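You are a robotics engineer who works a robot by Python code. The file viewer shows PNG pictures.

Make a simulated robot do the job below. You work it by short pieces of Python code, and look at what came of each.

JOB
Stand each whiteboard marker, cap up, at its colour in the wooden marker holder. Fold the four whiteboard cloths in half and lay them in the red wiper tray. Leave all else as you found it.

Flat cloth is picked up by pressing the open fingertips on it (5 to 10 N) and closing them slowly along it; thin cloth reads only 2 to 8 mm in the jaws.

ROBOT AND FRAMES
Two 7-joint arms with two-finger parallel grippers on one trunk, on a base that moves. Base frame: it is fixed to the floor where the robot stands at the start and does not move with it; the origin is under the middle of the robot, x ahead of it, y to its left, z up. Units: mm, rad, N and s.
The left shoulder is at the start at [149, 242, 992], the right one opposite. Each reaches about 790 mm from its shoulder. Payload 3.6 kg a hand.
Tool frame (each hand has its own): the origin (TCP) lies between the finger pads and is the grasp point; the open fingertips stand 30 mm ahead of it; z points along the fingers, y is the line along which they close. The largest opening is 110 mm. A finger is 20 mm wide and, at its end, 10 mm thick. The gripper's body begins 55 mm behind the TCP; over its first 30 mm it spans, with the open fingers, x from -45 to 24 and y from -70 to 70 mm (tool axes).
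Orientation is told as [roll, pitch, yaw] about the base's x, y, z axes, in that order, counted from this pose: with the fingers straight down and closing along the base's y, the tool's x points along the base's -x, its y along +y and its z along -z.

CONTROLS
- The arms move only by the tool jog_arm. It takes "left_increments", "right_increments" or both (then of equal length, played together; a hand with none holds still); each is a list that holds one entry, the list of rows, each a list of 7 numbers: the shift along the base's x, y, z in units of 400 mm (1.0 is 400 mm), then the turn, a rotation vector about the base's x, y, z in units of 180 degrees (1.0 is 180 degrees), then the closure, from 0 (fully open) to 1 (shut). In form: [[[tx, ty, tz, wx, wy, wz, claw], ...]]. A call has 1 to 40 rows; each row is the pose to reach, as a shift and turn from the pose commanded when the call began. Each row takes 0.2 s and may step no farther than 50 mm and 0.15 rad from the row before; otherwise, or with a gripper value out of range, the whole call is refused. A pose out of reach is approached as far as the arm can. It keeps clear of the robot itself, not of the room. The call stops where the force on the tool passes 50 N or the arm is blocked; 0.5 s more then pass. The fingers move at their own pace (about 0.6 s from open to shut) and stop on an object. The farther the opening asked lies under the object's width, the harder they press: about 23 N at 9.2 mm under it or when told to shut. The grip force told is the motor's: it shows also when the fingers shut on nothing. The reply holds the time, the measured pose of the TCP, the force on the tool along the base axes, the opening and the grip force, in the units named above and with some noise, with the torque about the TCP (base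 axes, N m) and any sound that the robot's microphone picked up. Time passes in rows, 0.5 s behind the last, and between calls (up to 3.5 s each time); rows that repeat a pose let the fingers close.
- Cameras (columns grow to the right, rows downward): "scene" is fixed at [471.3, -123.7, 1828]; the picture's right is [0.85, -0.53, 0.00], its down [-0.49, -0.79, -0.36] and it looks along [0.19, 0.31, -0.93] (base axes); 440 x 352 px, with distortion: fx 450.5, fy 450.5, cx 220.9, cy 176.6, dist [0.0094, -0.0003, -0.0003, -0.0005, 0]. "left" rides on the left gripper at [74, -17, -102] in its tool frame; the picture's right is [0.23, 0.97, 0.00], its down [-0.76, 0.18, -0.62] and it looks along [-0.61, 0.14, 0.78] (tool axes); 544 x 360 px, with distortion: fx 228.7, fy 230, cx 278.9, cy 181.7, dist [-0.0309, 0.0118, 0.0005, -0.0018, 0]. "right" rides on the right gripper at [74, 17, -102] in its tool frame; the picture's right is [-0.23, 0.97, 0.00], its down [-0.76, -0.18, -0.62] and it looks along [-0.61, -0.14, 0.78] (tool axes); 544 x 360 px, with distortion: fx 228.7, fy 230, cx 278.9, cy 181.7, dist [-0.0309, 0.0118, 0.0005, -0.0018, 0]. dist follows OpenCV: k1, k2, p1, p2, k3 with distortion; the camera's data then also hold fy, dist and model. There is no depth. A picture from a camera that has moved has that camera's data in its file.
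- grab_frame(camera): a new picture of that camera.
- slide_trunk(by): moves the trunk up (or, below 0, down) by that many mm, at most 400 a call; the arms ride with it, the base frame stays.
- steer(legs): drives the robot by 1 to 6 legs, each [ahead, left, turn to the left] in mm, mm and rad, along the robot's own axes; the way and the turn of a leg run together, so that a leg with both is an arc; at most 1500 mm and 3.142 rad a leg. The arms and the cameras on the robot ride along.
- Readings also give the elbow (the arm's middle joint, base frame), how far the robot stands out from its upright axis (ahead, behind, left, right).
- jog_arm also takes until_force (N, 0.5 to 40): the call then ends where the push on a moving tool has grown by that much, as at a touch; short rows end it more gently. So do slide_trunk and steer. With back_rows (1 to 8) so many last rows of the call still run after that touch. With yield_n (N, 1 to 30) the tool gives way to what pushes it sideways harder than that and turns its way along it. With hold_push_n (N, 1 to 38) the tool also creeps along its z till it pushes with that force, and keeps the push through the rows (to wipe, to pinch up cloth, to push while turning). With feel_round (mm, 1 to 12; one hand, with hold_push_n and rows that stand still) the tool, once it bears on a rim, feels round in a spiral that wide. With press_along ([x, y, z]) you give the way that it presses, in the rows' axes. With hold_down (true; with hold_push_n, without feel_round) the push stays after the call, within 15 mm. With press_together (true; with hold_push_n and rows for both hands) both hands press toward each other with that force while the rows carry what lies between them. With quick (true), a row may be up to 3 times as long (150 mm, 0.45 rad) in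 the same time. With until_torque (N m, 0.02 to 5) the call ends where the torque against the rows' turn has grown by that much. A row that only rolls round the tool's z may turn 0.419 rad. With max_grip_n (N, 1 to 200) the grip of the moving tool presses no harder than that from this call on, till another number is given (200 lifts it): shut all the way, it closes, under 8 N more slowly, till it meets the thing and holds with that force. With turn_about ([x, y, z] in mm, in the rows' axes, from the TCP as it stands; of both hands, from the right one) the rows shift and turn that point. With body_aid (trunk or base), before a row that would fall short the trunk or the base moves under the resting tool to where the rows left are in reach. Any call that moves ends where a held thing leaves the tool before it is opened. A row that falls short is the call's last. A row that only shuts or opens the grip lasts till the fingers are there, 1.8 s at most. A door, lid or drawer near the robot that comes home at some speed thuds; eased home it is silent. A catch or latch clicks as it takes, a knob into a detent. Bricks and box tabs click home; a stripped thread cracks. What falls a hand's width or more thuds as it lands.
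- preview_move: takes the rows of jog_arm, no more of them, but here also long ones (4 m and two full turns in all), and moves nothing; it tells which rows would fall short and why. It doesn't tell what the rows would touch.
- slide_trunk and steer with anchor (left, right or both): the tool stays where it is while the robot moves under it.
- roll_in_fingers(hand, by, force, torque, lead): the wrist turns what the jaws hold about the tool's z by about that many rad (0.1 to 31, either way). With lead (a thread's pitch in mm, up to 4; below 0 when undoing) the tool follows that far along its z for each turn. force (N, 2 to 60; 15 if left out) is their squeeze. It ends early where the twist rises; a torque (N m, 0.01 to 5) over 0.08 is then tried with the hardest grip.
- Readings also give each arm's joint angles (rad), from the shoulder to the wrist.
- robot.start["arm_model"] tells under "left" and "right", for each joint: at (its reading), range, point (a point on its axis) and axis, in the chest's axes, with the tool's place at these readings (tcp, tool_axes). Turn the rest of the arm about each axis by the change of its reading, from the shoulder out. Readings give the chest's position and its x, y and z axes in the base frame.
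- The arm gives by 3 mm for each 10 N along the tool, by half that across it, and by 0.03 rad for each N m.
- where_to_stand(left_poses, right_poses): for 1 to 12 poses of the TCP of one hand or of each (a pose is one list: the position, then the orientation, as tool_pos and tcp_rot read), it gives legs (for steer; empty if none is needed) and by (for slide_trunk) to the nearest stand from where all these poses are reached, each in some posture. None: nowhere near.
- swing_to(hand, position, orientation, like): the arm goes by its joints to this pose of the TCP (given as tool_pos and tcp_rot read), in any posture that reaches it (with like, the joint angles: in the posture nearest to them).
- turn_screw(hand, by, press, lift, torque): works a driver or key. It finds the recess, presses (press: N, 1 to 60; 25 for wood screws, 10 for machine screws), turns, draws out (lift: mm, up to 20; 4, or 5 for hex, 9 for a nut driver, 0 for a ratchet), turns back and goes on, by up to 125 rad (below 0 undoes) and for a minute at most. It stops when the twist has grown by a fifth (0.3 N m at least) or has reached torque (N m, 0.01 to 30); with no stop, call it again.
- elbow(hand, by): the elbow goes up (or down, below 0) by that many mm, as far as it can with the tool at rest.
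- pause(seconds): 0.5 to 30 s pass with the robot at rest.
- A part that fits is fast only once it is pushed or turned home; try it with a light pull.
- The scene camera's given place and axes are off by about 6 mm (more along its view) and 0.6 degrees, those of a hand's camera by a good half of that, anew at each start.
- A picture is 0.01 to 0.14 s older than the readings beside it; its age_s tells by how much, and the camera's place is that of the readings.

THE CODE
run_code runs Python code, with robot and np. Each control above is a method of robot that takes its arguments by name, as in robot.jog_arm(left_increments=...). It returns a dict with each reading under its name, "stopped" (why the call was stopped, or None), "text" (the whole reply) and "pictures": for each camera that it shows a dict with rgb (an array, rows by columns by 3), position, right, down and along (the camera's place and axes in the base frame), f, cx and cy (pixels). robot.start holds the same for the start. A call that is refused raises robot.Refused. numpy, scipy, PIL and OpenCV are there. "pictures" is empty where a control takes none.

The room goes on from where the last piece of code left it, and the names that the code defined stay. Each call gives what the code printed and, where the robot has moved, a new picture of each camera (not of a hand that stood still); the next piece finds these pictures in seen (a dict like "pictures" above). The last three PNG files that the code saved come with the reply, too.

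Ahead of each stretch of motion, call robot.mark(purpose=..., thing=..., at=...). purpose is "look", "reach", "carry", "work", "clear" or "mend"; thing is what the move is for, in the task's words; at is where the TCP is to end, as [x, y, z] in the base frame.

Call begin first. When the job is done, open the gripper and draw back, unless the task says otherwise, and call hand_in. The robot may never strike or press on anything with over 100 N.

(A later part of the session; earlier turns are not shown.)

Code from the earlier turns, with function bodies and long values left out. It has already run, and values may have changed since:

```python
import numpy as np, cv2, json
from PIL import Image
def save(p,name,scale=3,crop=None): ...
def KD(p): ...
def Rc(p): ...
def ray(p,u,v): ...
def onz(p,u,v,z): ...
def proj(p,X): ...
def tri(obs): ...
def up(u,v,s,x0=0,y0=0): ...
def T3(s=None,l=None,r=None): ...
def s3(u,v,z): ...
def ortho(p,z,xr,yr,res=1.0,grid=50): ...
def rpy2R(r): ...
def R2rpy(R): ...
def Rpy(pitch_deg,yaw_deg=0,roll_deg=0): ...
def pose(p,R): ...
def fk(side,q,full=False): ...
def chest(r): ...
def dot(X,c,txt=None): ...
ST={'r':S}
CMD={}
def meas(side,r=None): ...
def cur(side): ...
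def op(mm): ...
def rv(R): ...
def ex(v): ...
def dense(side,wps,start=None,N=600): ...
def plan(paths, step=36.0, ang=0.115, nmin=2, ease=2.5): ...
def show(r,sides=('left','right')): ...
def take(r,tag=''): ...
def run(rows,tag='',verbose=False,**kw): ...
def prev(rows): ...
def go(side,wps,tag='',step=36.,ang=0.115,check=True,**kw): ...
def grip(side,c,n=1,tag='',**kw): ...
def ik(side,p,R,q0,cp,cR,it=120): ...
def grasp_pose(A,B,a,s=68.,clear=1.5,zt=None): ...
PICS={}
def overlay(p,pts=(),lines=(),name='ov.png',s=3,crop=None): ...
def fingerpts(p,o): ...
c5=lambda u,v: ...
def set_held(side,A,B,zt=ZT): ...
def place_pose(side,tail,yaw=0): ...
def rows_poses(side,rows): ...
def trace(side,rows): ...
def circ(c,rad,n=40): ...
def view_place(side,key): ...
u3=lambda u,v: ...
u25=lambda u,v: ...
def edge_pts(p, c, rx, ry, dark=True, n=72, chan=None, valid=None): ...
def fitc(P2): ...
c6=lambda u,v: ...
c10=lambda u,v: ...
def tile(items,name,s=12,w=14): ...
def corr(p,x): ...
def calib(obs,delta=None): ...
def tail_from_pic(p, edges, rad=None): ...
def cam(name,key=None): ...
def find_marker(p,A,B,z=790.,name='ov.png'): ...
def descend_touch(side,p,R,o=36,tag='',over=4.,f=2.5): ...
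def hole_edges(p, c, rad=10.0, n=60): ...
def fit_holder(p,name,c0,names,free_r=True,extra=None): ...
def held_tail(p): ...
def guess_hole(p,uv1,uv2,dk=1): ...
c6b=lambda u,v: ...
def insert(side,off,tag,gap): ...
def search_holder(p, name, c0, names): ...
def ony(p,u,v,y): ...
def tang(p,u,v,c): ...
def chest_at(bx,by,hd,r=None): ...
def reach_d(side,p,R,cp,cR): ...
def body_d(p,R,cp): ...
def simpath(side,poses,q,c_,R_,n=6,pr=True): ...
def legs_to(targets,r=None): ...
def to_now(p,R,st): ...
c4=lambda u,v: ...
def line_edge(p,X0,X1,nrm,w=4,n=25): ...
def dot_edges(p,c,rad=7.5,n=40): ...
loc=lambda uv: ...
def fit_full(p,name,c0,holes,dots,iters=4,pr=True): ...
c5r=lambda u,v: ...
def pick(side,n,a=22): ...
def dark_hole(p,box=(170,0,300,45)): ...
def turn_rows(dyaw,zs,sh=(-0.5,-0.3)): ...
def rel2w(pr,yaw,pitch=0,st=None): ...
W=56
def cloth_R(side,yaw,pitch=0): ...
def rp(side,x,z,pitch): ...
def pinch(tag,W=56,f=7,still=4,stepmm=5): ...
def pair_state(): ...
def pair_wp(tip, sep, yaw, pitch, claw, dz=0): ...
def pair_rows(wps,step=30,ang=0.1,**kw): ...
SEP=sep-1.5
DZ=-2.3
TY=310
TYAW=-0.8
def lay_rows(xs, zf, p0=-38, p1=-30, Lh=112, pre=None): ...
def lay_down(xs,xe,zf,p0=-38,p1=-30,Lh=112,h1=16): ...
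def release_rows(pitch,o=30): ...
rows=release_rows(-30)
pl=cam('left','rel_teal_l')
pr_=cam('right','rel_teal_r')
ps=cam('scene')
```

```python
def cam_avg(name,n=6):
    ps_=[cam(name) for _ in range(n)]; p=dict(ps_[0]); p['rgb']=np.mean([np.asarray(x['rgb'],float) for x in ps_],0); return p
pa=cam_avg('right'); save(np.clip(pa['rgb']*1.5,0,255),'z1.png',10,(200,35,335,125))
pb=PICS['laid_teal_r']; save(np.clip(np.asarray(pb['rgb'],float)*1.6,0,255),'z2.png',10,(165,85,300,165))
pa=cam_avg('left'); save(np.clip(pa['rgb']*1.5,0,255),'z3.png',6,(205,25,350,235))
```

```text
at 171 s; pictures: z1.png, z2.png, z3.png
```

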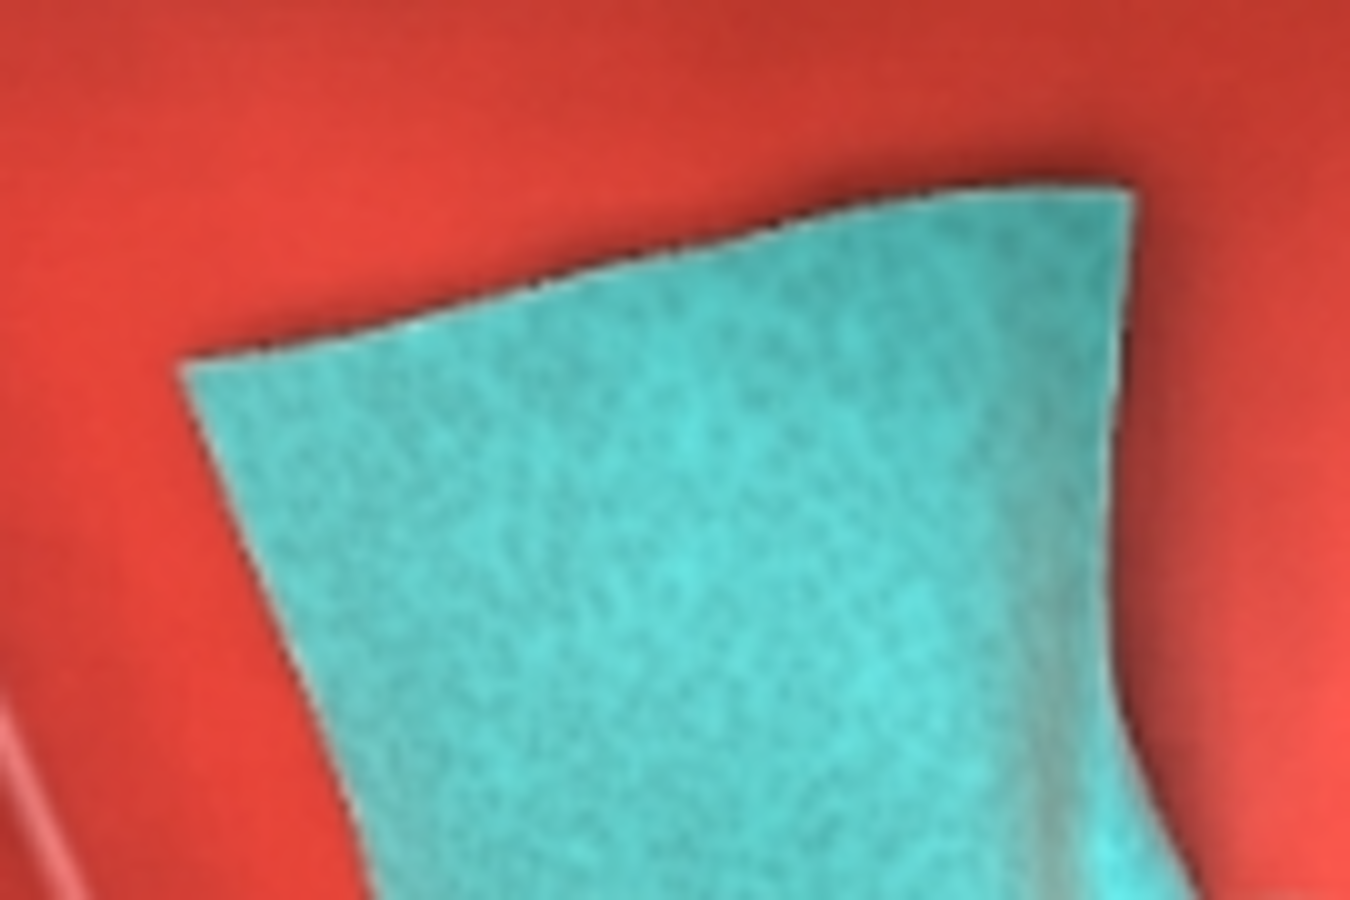

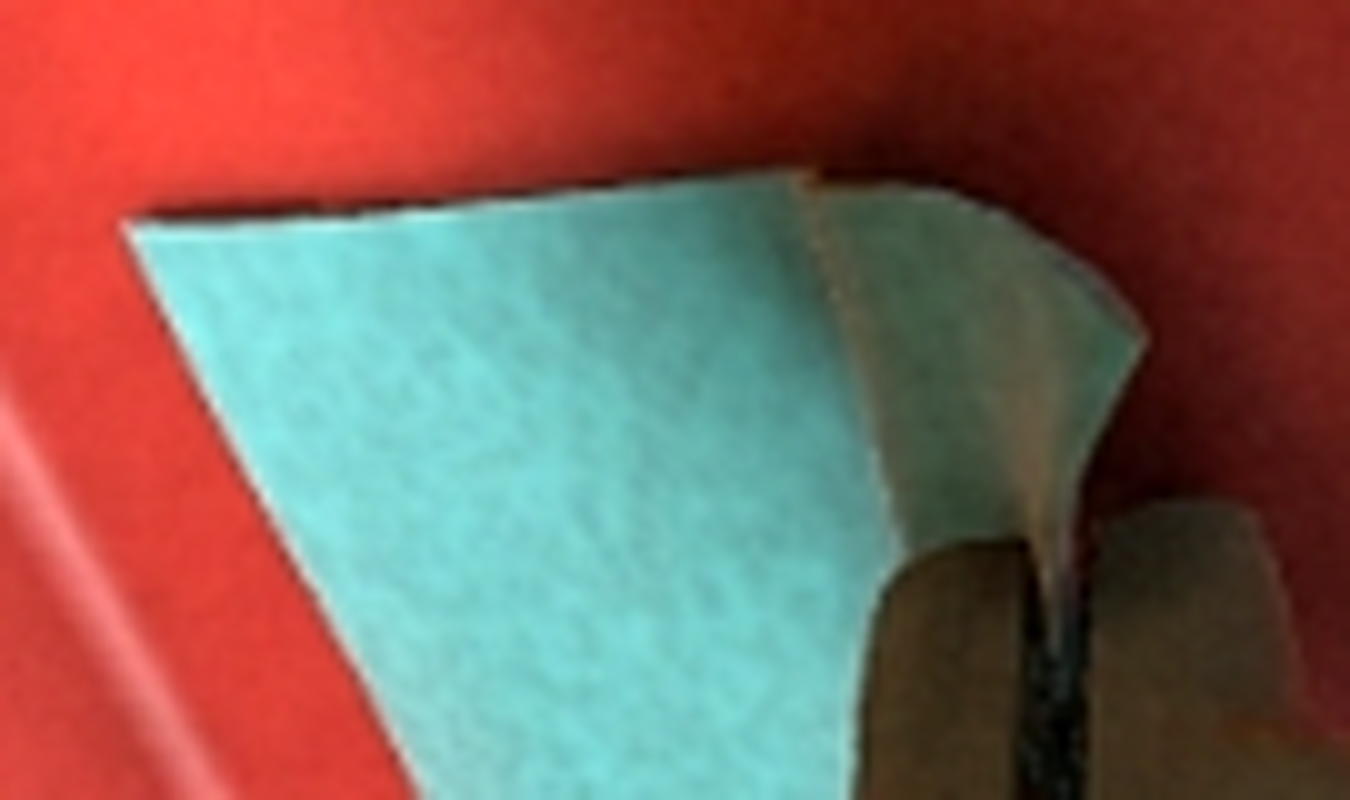

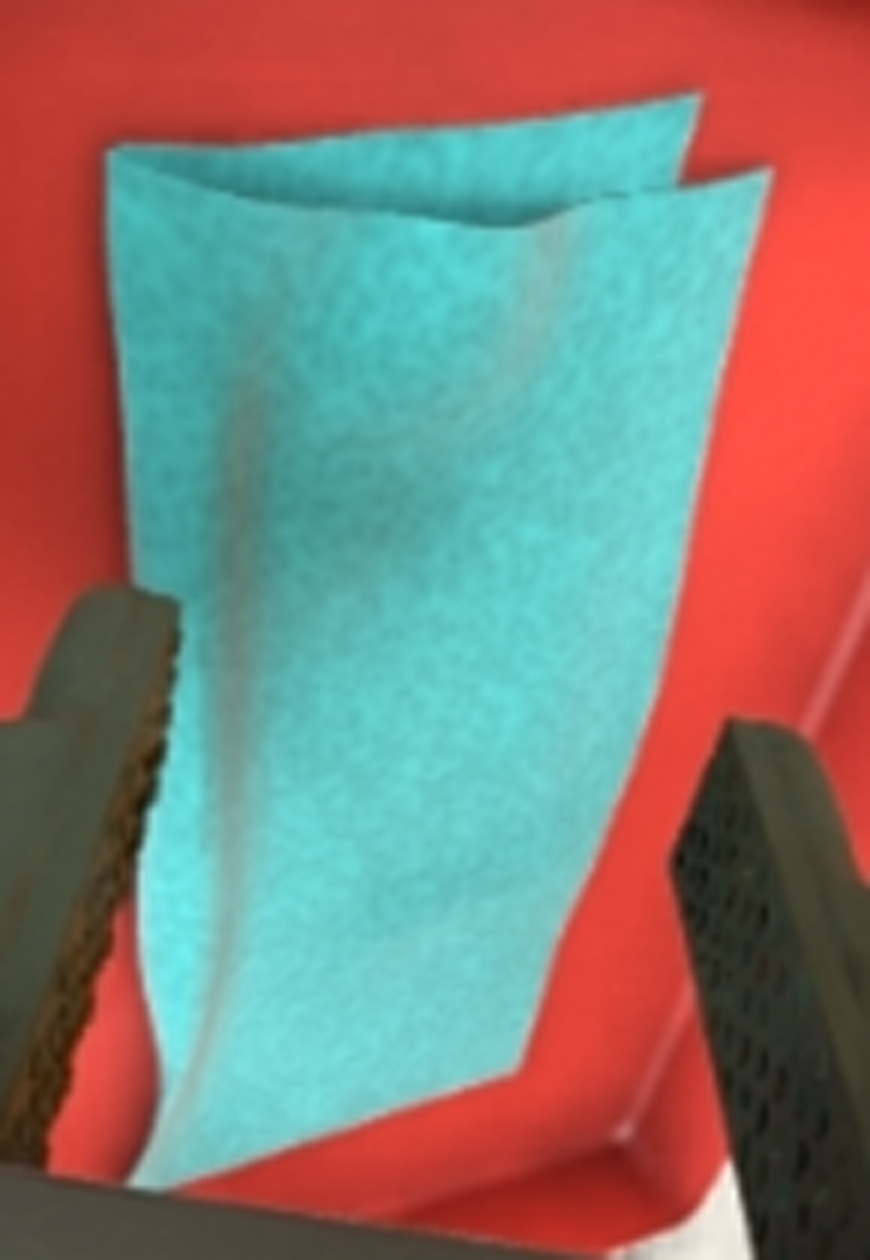

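```python
robot.mark(purpose='reach',thing='pink whiteboard cloth',at=[895,722,812])
L=legs_to([(287,724,-0.03)]); print(L)
r=take(robot.steer(legs=L),'drive_pink'); CMD.clear(); show(r); print(r['robot x, y, heading'],r['chest position'])
PL=np.array([899,815,0.]); PR=np.array([891,623,0.]); cy=-2.3; W=52
paths={'left':[(PL+[0,0,836],cloth_R('left',cy),op(W))],'right':[(PR+[0,0,836],cloth_R('right',cy),op(W))]}
rows=plan(paths,28,0.1)
if prev(rows):
    r=run(rows,'hover_pink'); print([l for l in r['text'].split('\n') if 'reach' in l])
    pl=cam('left','hover_pink_l'); pr_=cam('right','hover_pink_r')
    Image.fromarray(np.hstack([ortho(pl,782,(730,1060),(700,900),0.4,25),ortho(pr_,782,(730,1060),(550,750),0.4,25)])).save('o1.png')
```

```text
[[-6.9292742459853205, 413.5870929866032, 0.0030000000000000027]]
t 173.9 stopped: None
  left [867.8 825.  925.5] [ 30.14  -0.11 -90.7 ] F [ 0.  -0.6  0.4] open 55.9 grip 0.0 q [ 1.67  0.55 -1.59  1.83  1.46 -1.67  0.3 ] elb [ 671.9 1098.  1107. ]
  right [865.2 630.9 927. ] [-30.02  -0.11  89.21] F [ 0.4 -0.7  0.1] open 55.9 grip 0.1 q [ 1.66  0.46 -1.57  1.77  1.47 -1.69  0.29] elb [ 660.9  364.9 1103.1]
[291.7, 727.0, -0.033] [361.6, 726.9, 1138.0]
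preview {'left': 8, 'right': 8} every row is in reach
t 175.9 stopped: None
  left [898.8 815.8 835.8] [  0.    -0.11 -92.42] F [ 0.  -0.2  0.2] open 52.8 grip 0.0 q [ 1.55  0.27 -1.55  1.09  1.93 -1.73 -0.22] elb [ 690.9 1014.  1067.9]
  right [890.9 623.6 835.4] [ 0.23  0.11 87.61] F [0.  0.3 0.1] open 52.8 grip 0.0 q [ 1.54  0.23 -1.53  1.07  1.92 -1.75 -0.17] elb [ 675.1  434.9 1064.9]
[]
at 176 s; pictures: scene, right, left, o1.png
```

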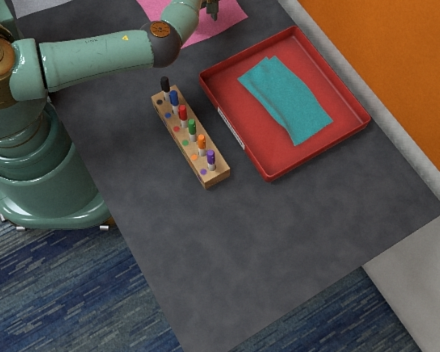

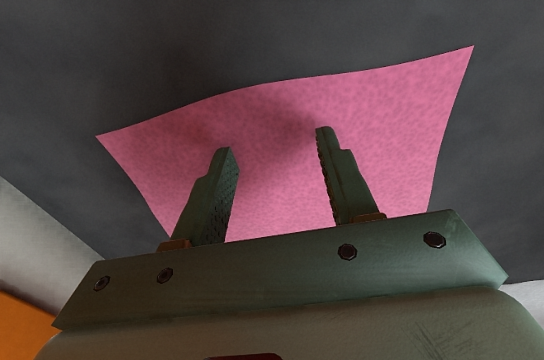

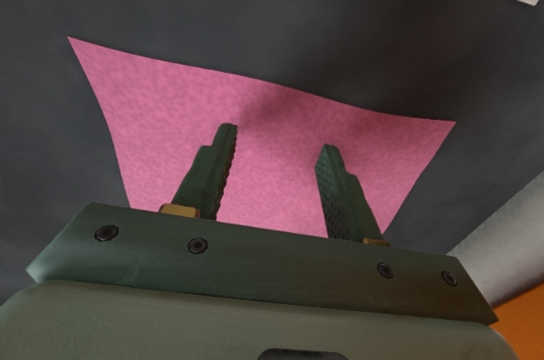

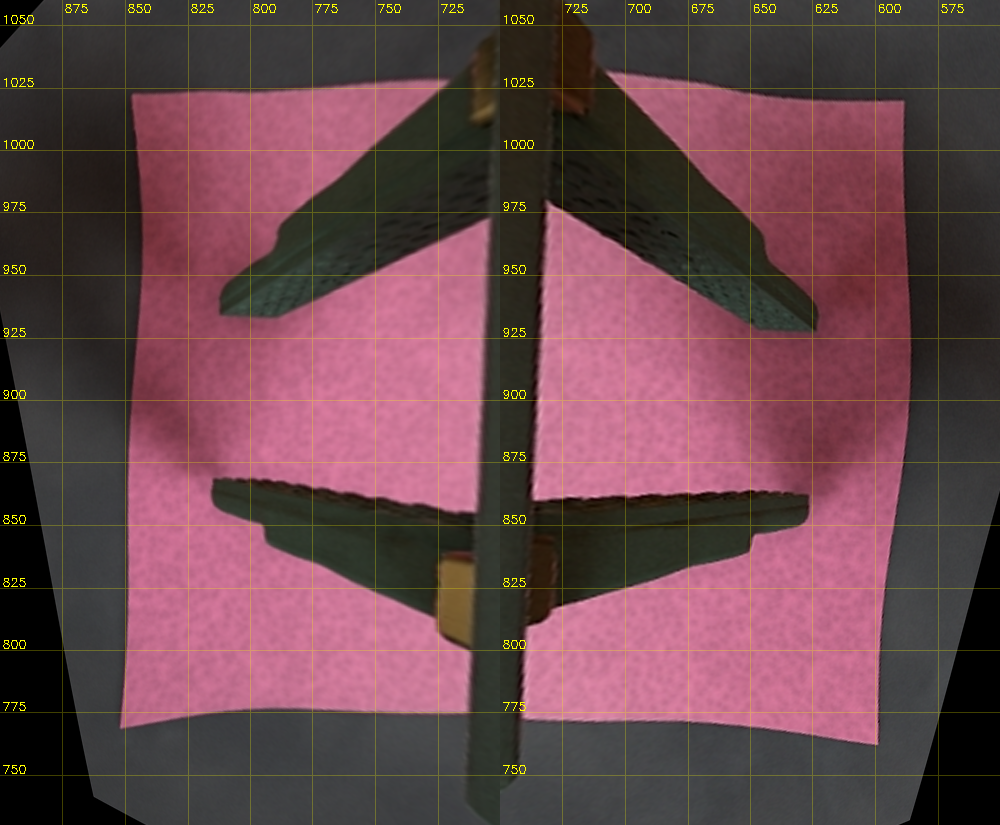

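```python
PL=np.array([902,816,0.]); PR=np.array([896,620.5,0.]); cy=-1.8
rows=plan({'left':[(PL+[0,0,815],cloth_R('left',cy),op(W))],'right':[(PR+[0,0,817],cloth_R('right',cy),op(W))]},16,0.1)
r=run(rows,'down_pink')
robot.mark(purpose='work',thing='pink whiteboard cloth',at=[899,718,812])
def pinch(tag,W=52,f=6.5,still=3,stepmm=6):
    ws=[W]*still+list(np.arange(W-stepmm,4,-stepmm))+[0,0]
    rr=[[0,0,0,0,0,0,op(w)] for w in ws]
    r=run({'left':rr,'right':rr},tag,hold_push_n=f); print(r.get('left_mean force'),r.get('right_mean force')); return r
r=pinch('pinch_pink')
pl=cam('left','pinch_pink_l'); pr_=cam('right','pinch_pink_r')
save(np.hstack([pl['rgb'][20:240,130:430],pr_['rgb'][20:240,130:430]]),'z1.png',2.7)
Image.fromarray(np.hstack([ortho(pl,782,(730,1060),(700,900),0.4,25),ortho(pr_,782,(730,1060),(550,750),0.4,25)])).save('o1.png')
```

```text
t 176.9 stopped: None
  left [901.8 816.4 814.8] [  0.     0.   -91.79] F [ 0.1 -0.4  0.2] open 52.8 grip 0.1 q [ 1.51  0.25 -1.54  1.03  1.89 -1.7  -0.26] elb [ 688.8 1006.9 1057.2]
  right [896.2 621.3 817. ] [ 0.11  0.   88.01] F [0. 0. 0.] open 52.8 grip 0.1 q [ 1.5   0.2  -1.52  1.    1.88 -1.72 -0.23] elb [ 673.   441.8 1055. ]
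t 184.2 stopped: None
  left [901.7 816.  811.7] [  0.     0.   -91.56] F [-1.5 -1.4  5.6] open 2.7 grip 8.0 q [ 1.5   0.24 -1.54  1.02  1.88 -1.69 -0.26] elb [ 689.1 1005.  1054. ]
  right [896.5 621.5 814.8] [-0.4  -0.11 88.18] F [0.4 0.9 6.1] open 3.0 grip 5.6 q [ 1.5   0.2  -1.52  1.    1.86 -1.71 -0.24] elb [ 673.1  442.1 1052.9]
[-1.31, -1.12, 6.14] [0.99, 0.55, 6.09]
at 184 s; pictures: scene, right, left, z1.png, o1.png
```

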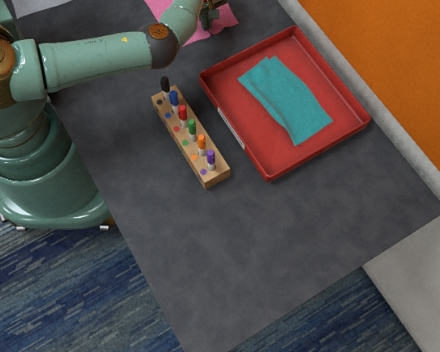

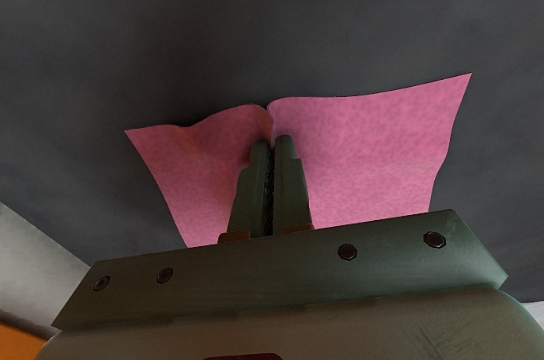

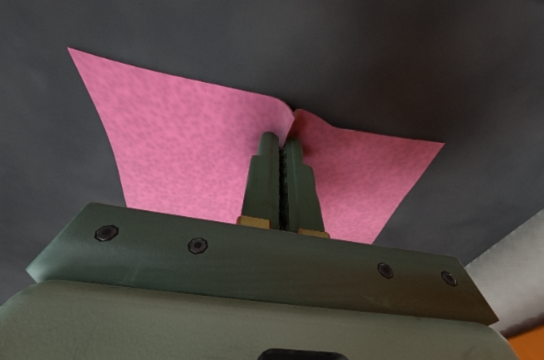

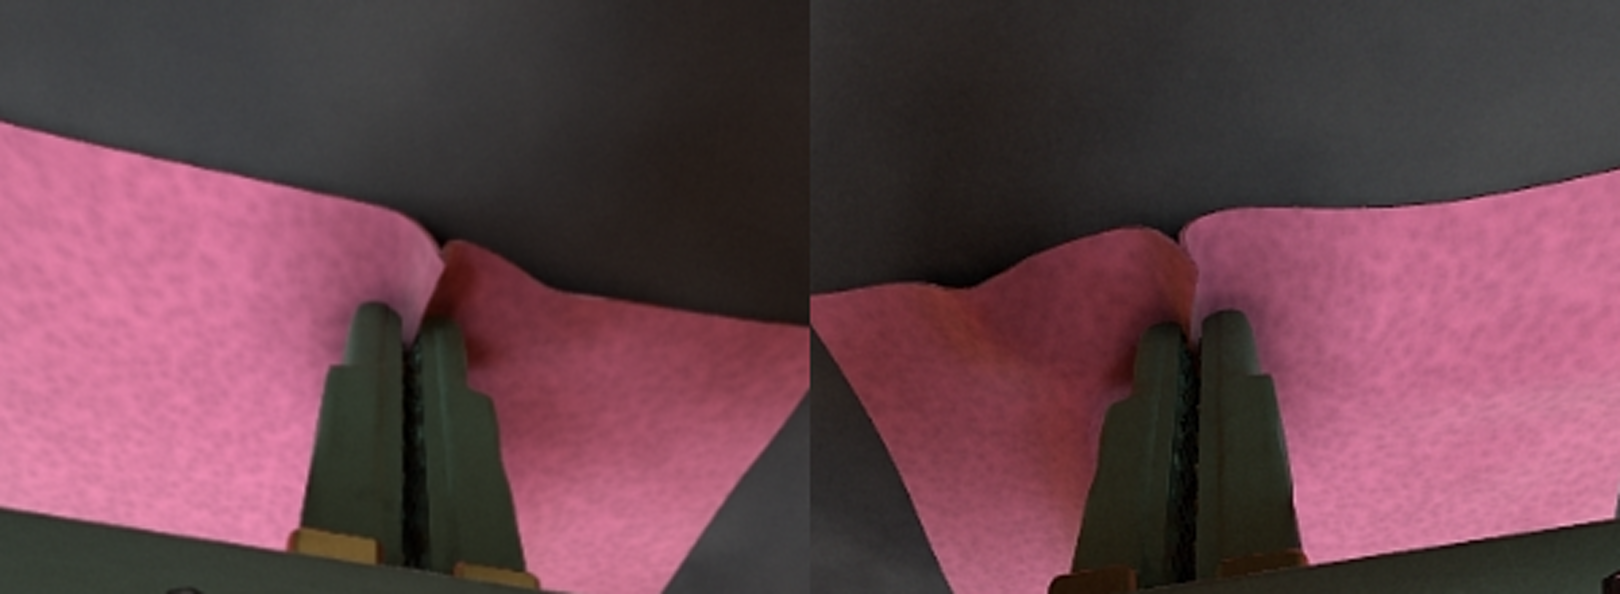

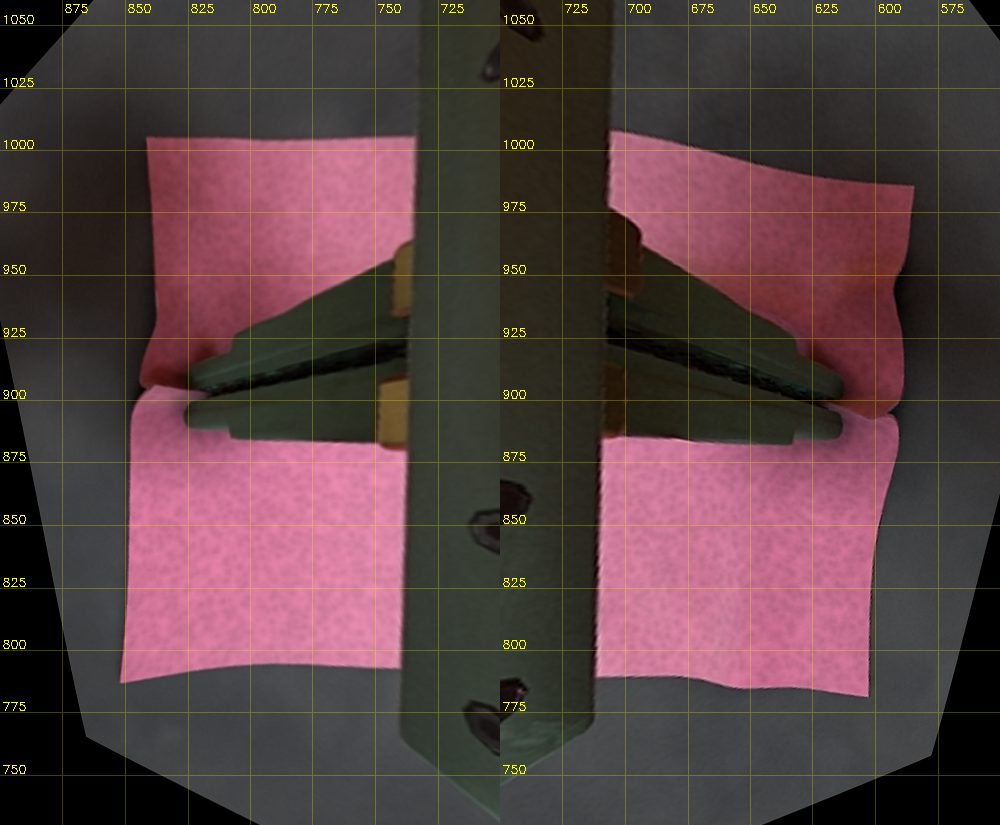

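```python
robot.mark(purpose='carry',thing='pink whiteboard cloth',at=[825,310,832])
def lift_rows(final,pitch=-20,first=0):
    global SEP,DZ
    m,sep,yw=pair_state(); SEP=sep-1.5; DZ=cur('left')[0][2]-cur('right')[0][2]; print(m,sep,yw,DZ)
    hd=np.degrees(ST['r']['robot x, y, heading'][2]); final=np.array(final,float)
    wps=[pair_wp([m[0],m[1],885],SEP,yw,0,1.0,DZ),pair_wp([m[0]+(final[0]-m[0])*0.25,m[1]+(final[1]-m[1])*0.25,955],SEP,yw*0.7+hd*0.3,pitch*0.35,1.0,DZ),pair_wp(final,SEP,hd,pitch,1.0,DZ)]
    rows=pair_rows(wps,26)
    for s in rows: rows[s]=[[0,0,0.5/400,0,0,0,1.0],[0,0,2/400,0,0,0,1.0]]+rows[s]
    return rows
rows=lift_rows([925,712,975],-18)
if prev(rows):
    r=run(rows,'lift_pink'); print([l for l in r['text'].split('\n') if 'reach' in l])
    pl=cam('left','hang_pink_l'); pr_=cam('right','hang_pink_r')
    save(np.hstack([pl['rgb'][0:260,130:430],pr_['rgb'][0:260,130:430]]),'z1.png',2.7)
```

```text
[899.1  718.75 813.25] 194.56949915133154 -1.5314503752117594 -3.099999999999909
preview {'left': 13, 'right': 13} every row is in reach
t 187.7 stopped: None
  left [919.8 809.2 998.4] [ 17.7    0.17 -92.02] F [ 0.3 -1.2 -0.1] open 2.7 grip 7.1 q [ 1.8   0.36 -1.47  1.38  1.9  -1.84  0.01] elb [ 691.9 1042.9 1146.9]
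  right [ 912.4  615.6 1000.7] [-17.3    0.11  88.12] F [ 0.4  0.5 -0.2] open 2.7 grip 4.5 q [ 1.79  0.35 -1.45  1.37  1.9  -1.88  0.03] elb [ 672.9  396.  1145. ]
[]
at 188 s; pictures: scene, right, left, z1.png
```

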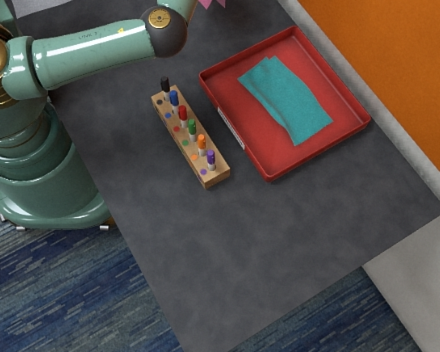

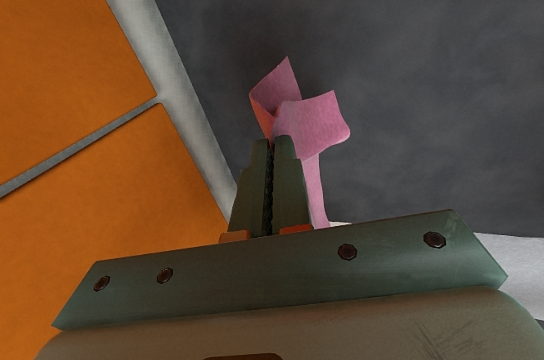

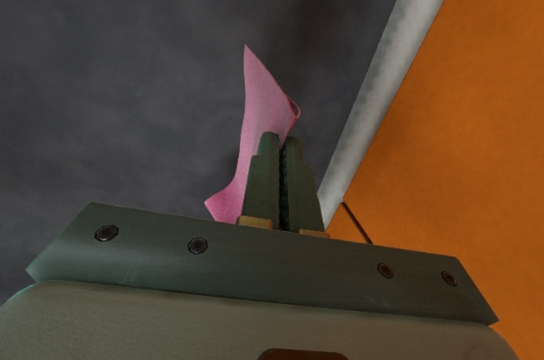

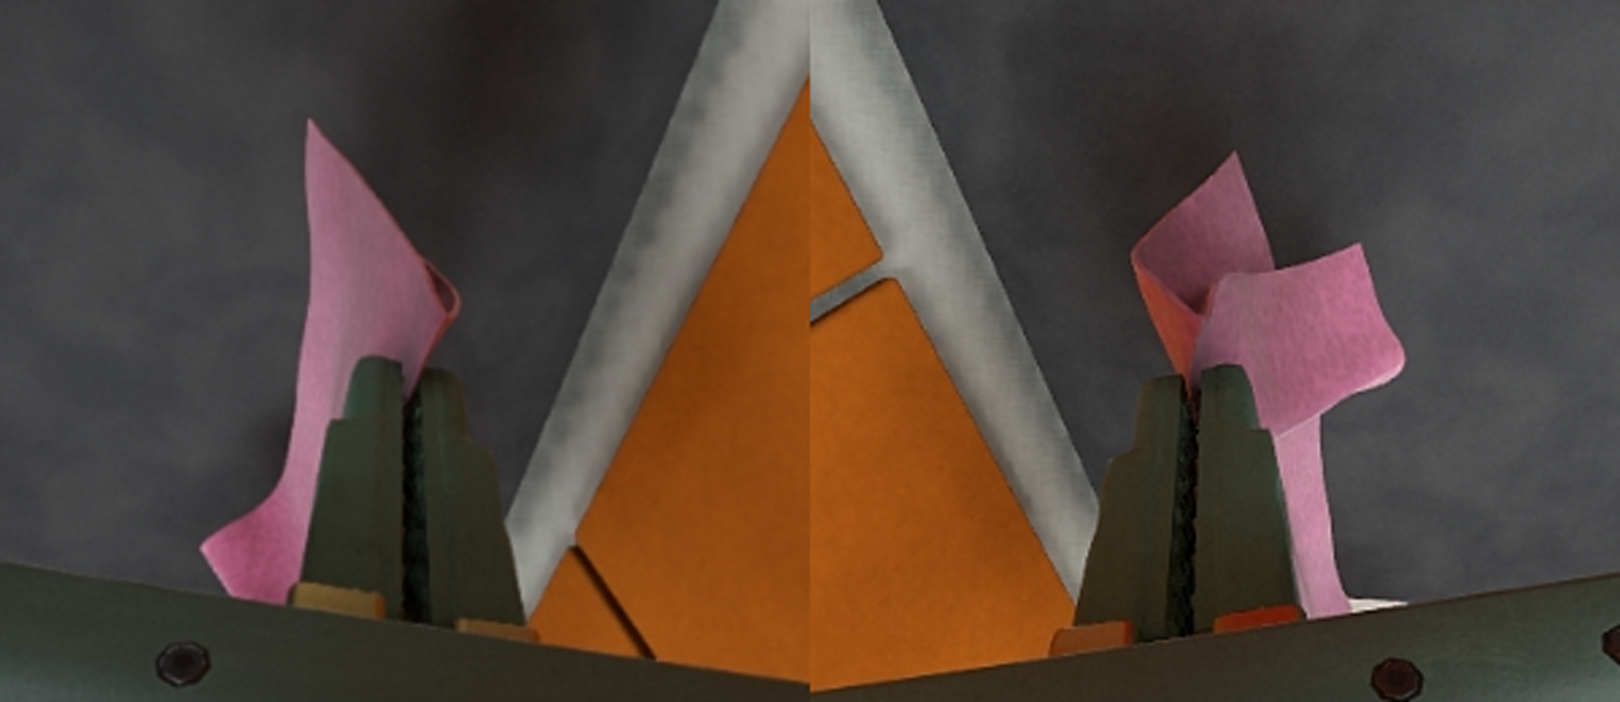

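```python
cz=lambda u,v:up(u,v,2.7,130,0)
print('flute',tri([(pl,*cz(202,546)),(pr_,*cz(1403-810,362))]), meas('right')[0]+meas('right')[1]@[0,0,30])
L=legs_to([(285,312,-0.02)]); print(L)
r=take(robot.steer(legs=L),'drive_tray2'); CMD.clear(); show(r); print(r['robot x, y, heading'],r['chest position'])
pl=cam('left','tray2_l'); pr_=cam('right','tray2_r'); ps=cam('scene','tray2_s')
save(np.hstack([pl['rgb'][0:260,130:430],pr_['rgb'][0:260,130:430]]),'z1.png',2.7); save(ps,'scene.png',5,(130,0,400,200))
```

```text
flute (array([886.31, 664.16, 869.84]), array([1.6, 1.6])) [921.32 615.25 972.06]
[[4.30124525701683, -415.1347089958771, 0.013000000000000001]]
t 191.5 stopped: None
  left [912.3 403.9 998.1] [ 17.99   0.   -91.21] F [ 0.7 -1.7 -0.1] open 2.7 grip 7.4 q [ 1.8   0.37 -1.47  1.39  1.89 -1.84  0.01] elb [ 681.9  635.9 1146. ]
  right [ 908.4  209.7 1000.9] [-17.59   0.23  88.98] F [0.2 0.9 0.1] open 2.7 grip 3.9 q [ 1.79  0.35 -1.45  1.37  1.9  -1.87  0.03] elb [ 671.8  -14.2 1143.9]
[284.4, 312.5, -0.023] [356.0, 314.0, 1138.0]
at 192 s; pictures: scene, right, left, z1.png, scene.png
```

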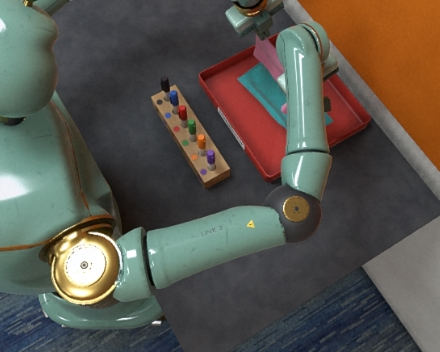

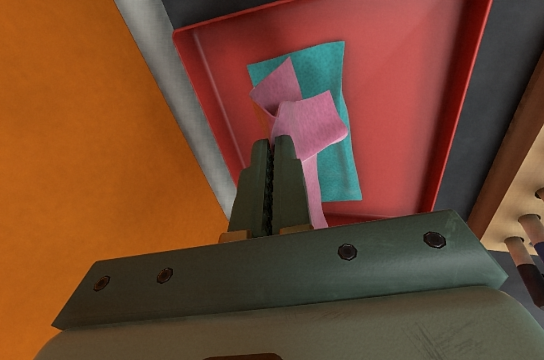

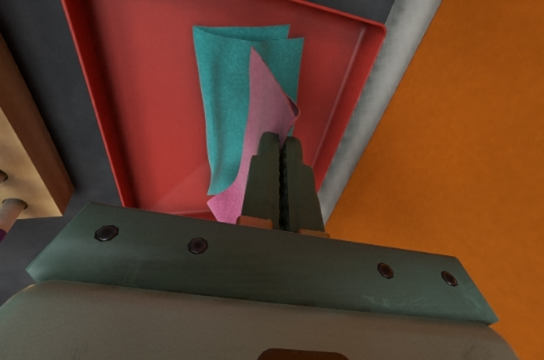

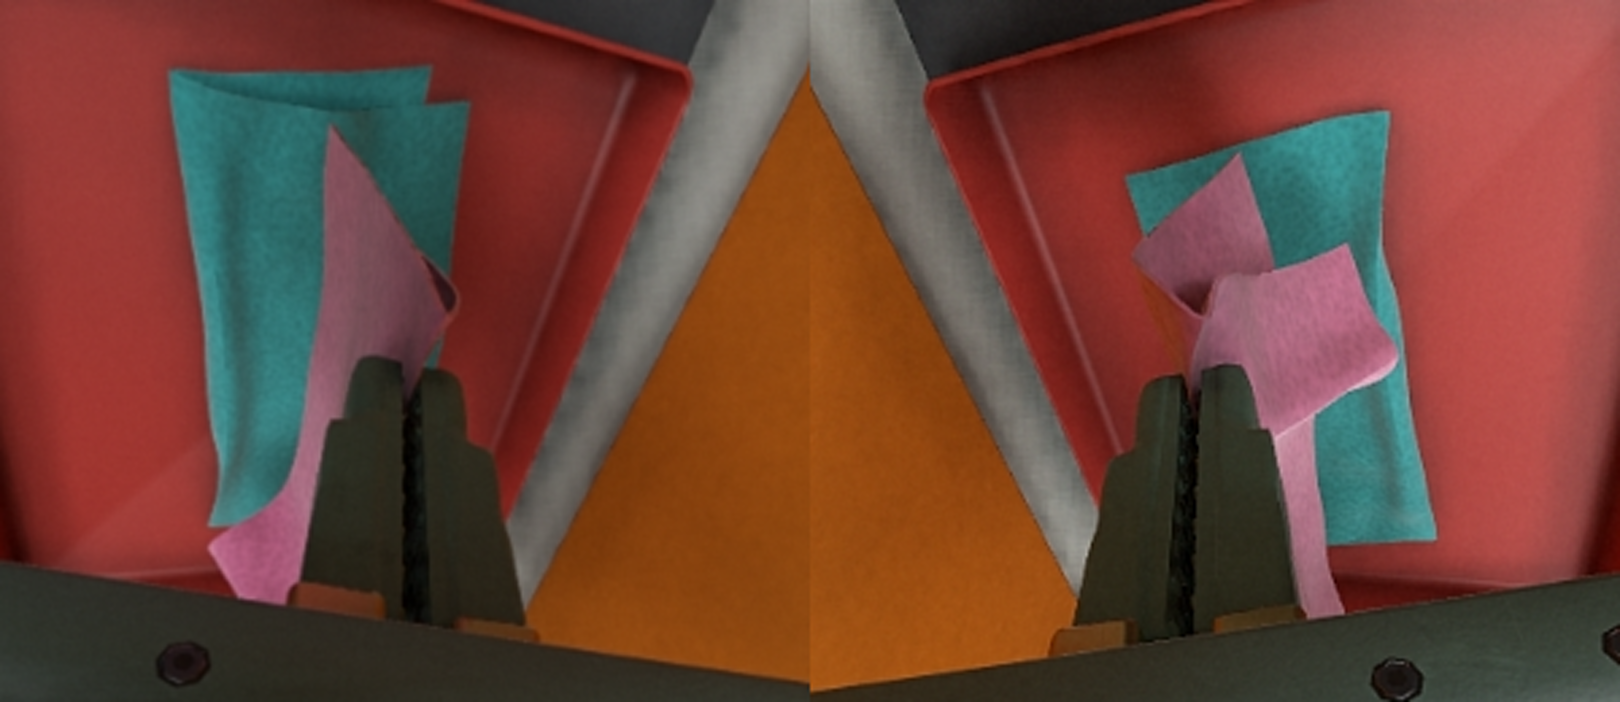

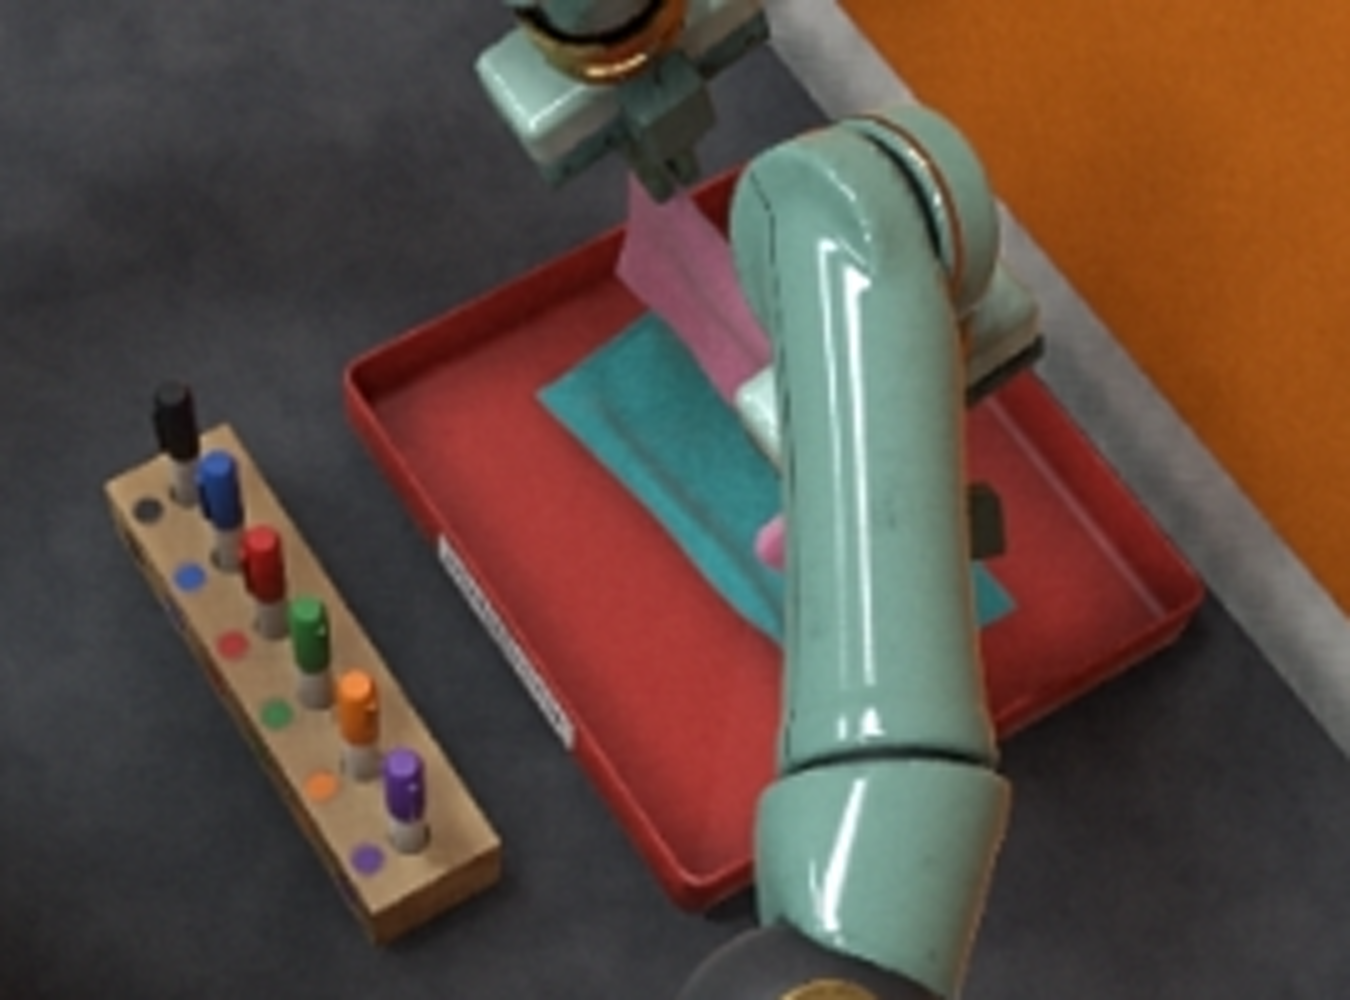

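```python
rows=pair_rows([pair_wp([975,TY,935],SEP+0.5,TYAW,-42,1.0,DZ)],20,0.08)
if prev(rows):
    r=run(rows,'over_tray_pink'); print([l for l in r['text'].split('\n') if 'reach' in l])
    pl=cam('left','over_pink_l'); pr_=cam('right','over_pink_r')
    save(np.hstack([pl['rgb'][0:260,130:430],pr_['rgb'][0:260,130:430]]),'z1.png',2.7)
```

```text
preview {'left': 8, 'right': 8} every row is in reach
t 194.2 stopped: None
  left [956.6 406.4 955.8] [ 41.83   0.11 -91.1 ] F [ 0.4 -0.3  0. ] open 2.7 grip 6.9 q [ 1.64  0.43 -1.5   1.52  1.22 -1.5   0.06] elb [ 674.   652.9 1098. ]
  right [953.7 213.4 959.1] [-42.11   0.11  88.98] F [ 0.4 -0.3 -0.1] open 2.7 grip 4.0 q [ 1.63  0.39 -1.48  1.5   1.22 -1.53  0.07] elb [ 666.1  -26.1 1096. ]
[]
at 194 s; pictures: scene, right, left, z1.png
```

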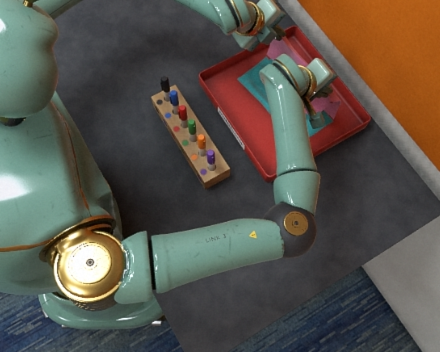

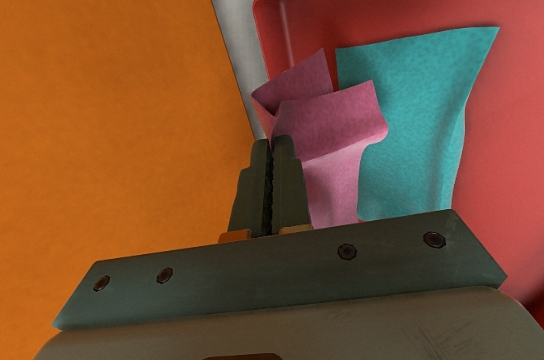

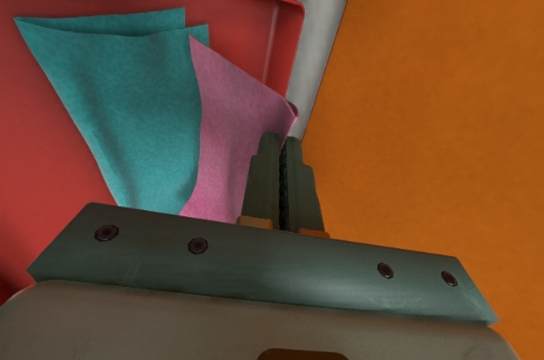

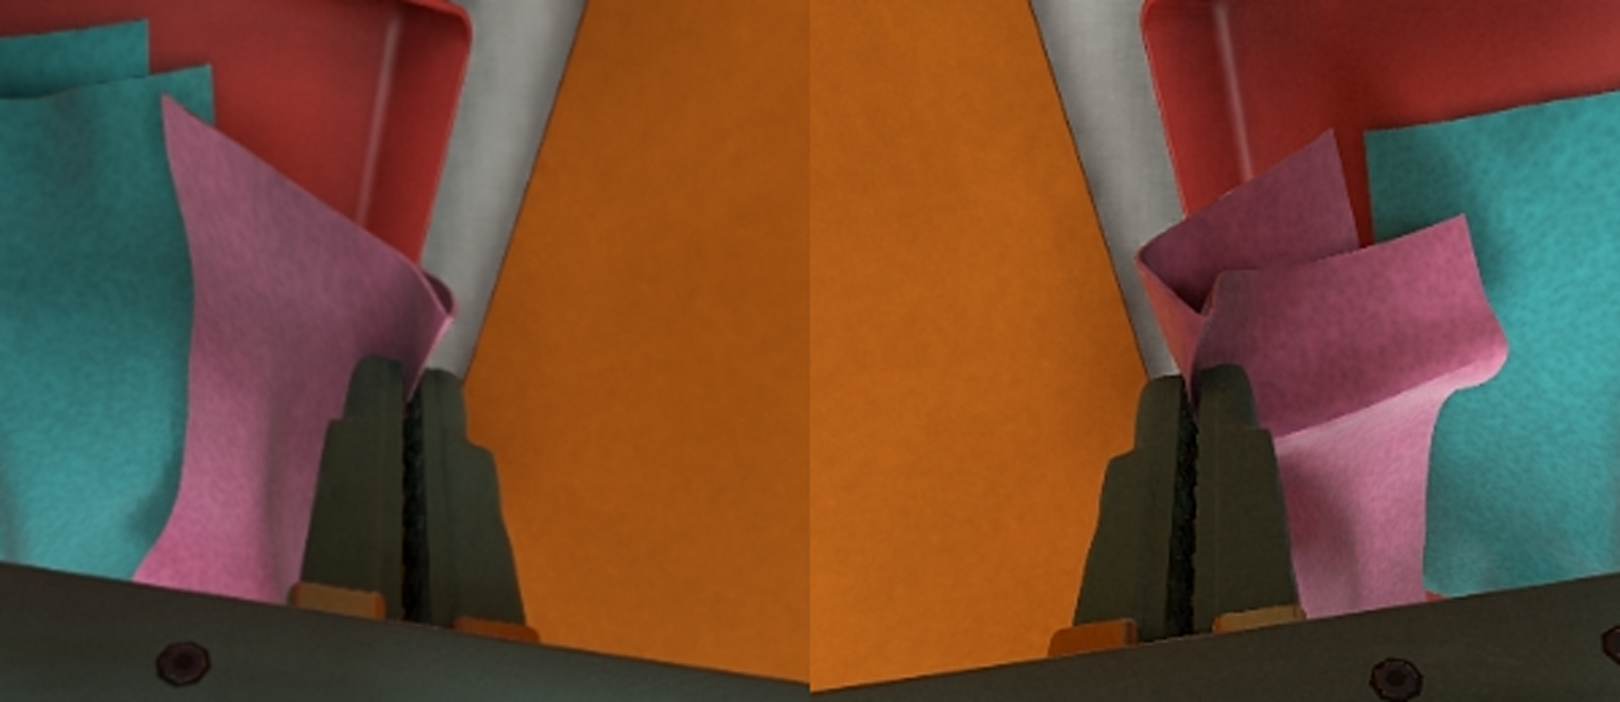

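```python
print('near corner',onz(pr_,*cz(1465-810,213),835),'far corner',onz(pr_,*cz(1333-810,128),840),'left corner',onz(pl,*cz(164,93),835))
ROLL={'left':0.,'right':0.}
def pair_wp(tip,sep,yaw,pitch,claw,dz=0,roll=None):
    roll=ROLL if roll is None else roll; out={}
    for s,sg in(('left',1),('right',-1)):
        R=cloth_R(s,yaw,pitch)@ex([0,np.radians(roll[s]),0])   # + turns the fingers towards the tool's +x, which is outward
        out[s]=(np.array(tip,float)+ex([0,0,np.radians(yaw)])@[0,sg*sep/2,0]+[0,0,sg*dz/2]-R[:,2]*30,R,claw)
    return out
robot.mark(purpose='mend',thing='pink whiteboard cloth',at=[953,220,950])
ROLL['right']=14
w=pair_wp([978,TY,928],SEP+0.5,TYAW,-40,1.0,DZ); print(w['right'][1][:,2])
rows=pair_rows([w],20,0.07)
if prev(rows):
    r=run(rows,'roll_pink'); print([l for l in r['text'].split('\n') if 'reach' in l])
    pl=cam('left','roll_pink_l'); pr_=cam('right','roll_pink_r')
    save(np.hstack([pl['rgb'][0:260,130:430],pr_['rgb'][0:260,130:430]]),'z1.png',2.7)
```

```text
near corner [954.77 202.63 835.  ] far corner [993.76 175.59 840.  ] left corner [964.59 446.77 835.  ]
[ 0.62 -0.25 -0.74]
preview {'left': 6, 'right': 6} every row is in reach
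t 195.8 stopped: None
  left [959.6 406.2 949.2] [ 40.28   0.17 -90.99] F [ 0.4 -0.6 -0.1] open 2.7 grip 7.4 q [ 1.63  0.41 -1.5   1.49  1.24 -1.5   0.03] elb [ 676.   648.9 1097.1]
  right [958.3 219.9 951.7] [-40.79  10.77  79.98] F [0.3 0.4 0. ] open 2.7 grip 4.0 q [ 1.66  0.22 -1.54  1.32  1.3  -1.8   0.22] elb [ 680.1   27.  1102.9]
[]
at 196 s; pictures: scene, right, left, z1.png
```

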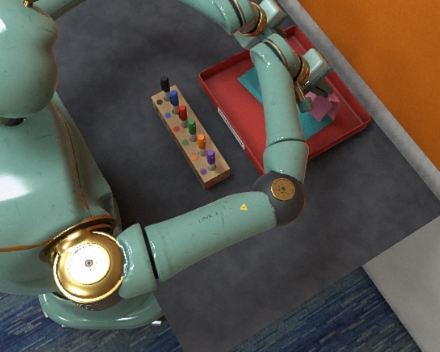

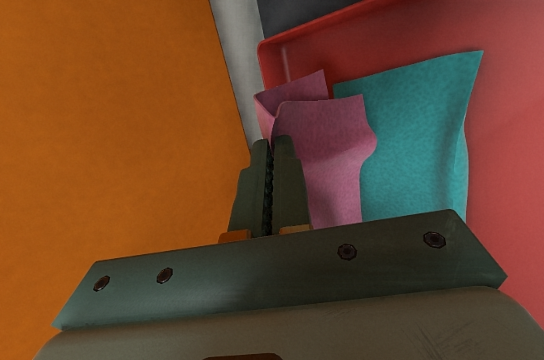

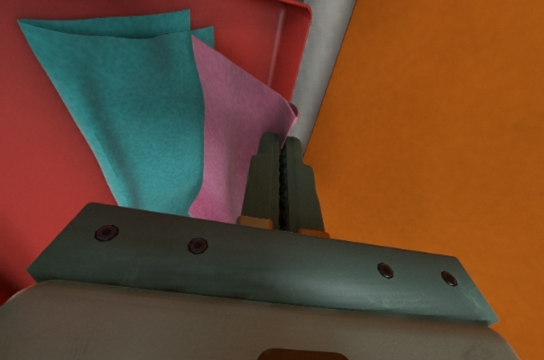

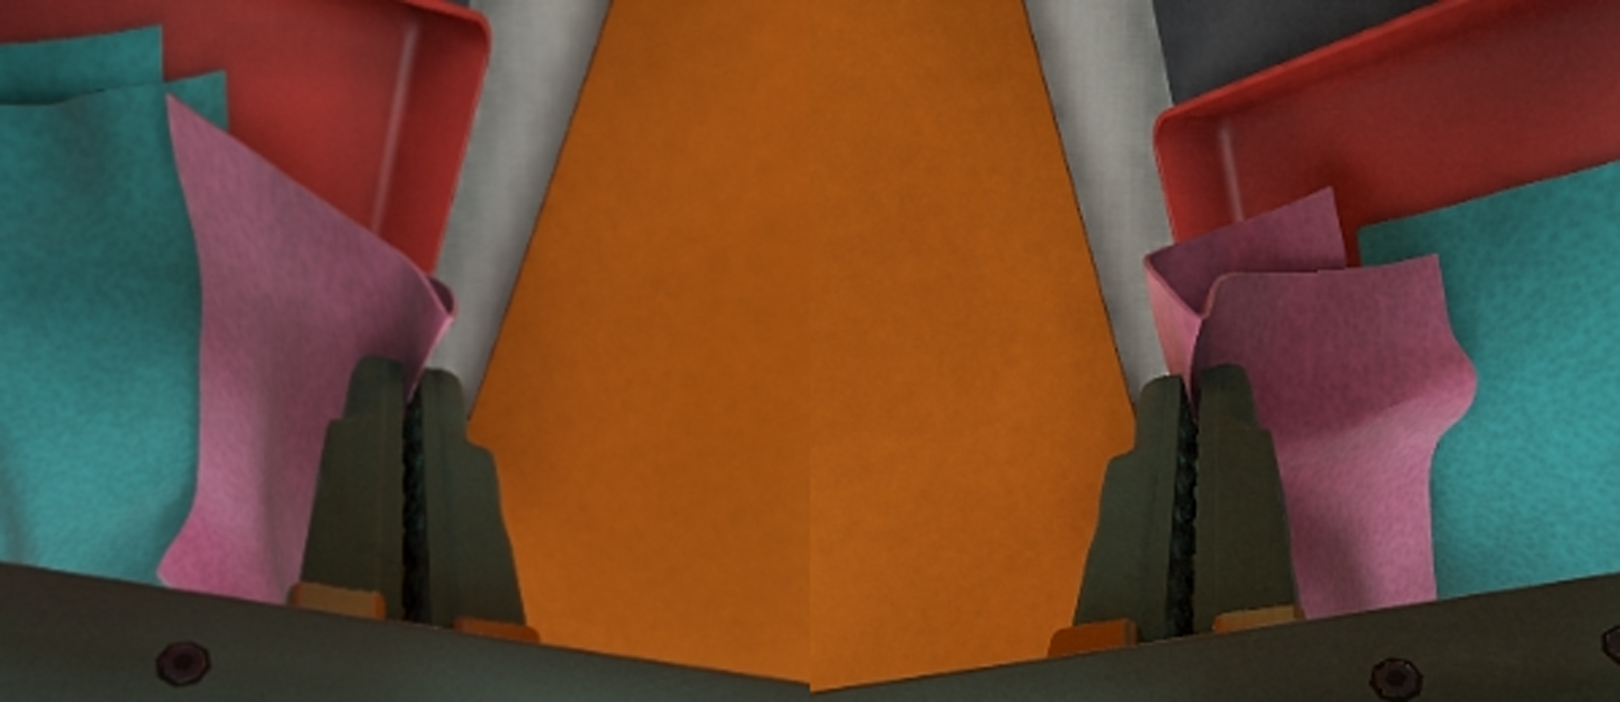

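```python
robot.mark(purpose='carry',thing='pink whiteboard cloth',at=[825,310,833])
wps=[pair_wp([948,TY,897],SEP+0.5,TYAW,-38,1.0,DZ),pair_wp([890,TY,853],SEP+0.5,TYAW,-31,1.0,DZ),pair_wp([836,TY,804],SEP+0.5,TYAW,-23,1.0,DZ)]
rows=pair_rows(wps,14,0.08)
if prev(rows):
    r=run(rows,'lay_pink'); print([l for l in r['text'].split('\n') if 'reach' in l])
    pl=cam('left','laid_pink_l'); pr_=cam('right','laid_pink_r')
    save(np.hstack([pl['rgb'][0:260,170:470],pr_['rgb'][0:260,80:380]]),'z1.png',2.7)
    Image.fromarray(np.hstack([ortho(pl,792,(780,1040),(300,480),0.35,20),ortho(pr_,792,(780,1040),(140,320),0.35,20)])).save('o1.png')
```

```text
preview {'left': 15, 'right': 15} every row is in reach
t 199.1 stopped: None
  left [825.7 406.2 830.4] [ 22.98   0.23 -90.99] F [ 0.5 -0.7  0.2] open 2.7 grip 7.7 q [ 1.48  0.51 -1.62  1.79  1.36 -1.62  0.29] elb [ 655.   676.9 1050.9]
  right [823.  219.6 832.9] [-23.61  13.01  83.48] F [ 0.   0.2 -0.2] open 2.7 grip 4.3 q [ 1.5   0.32 -1.66  1.67  1.51 -1.96  0.52] elb [ 664.1   -4.  1052.9]
[]
at 199 s; pictures: scene, right, left, z1.png, o1.png
```

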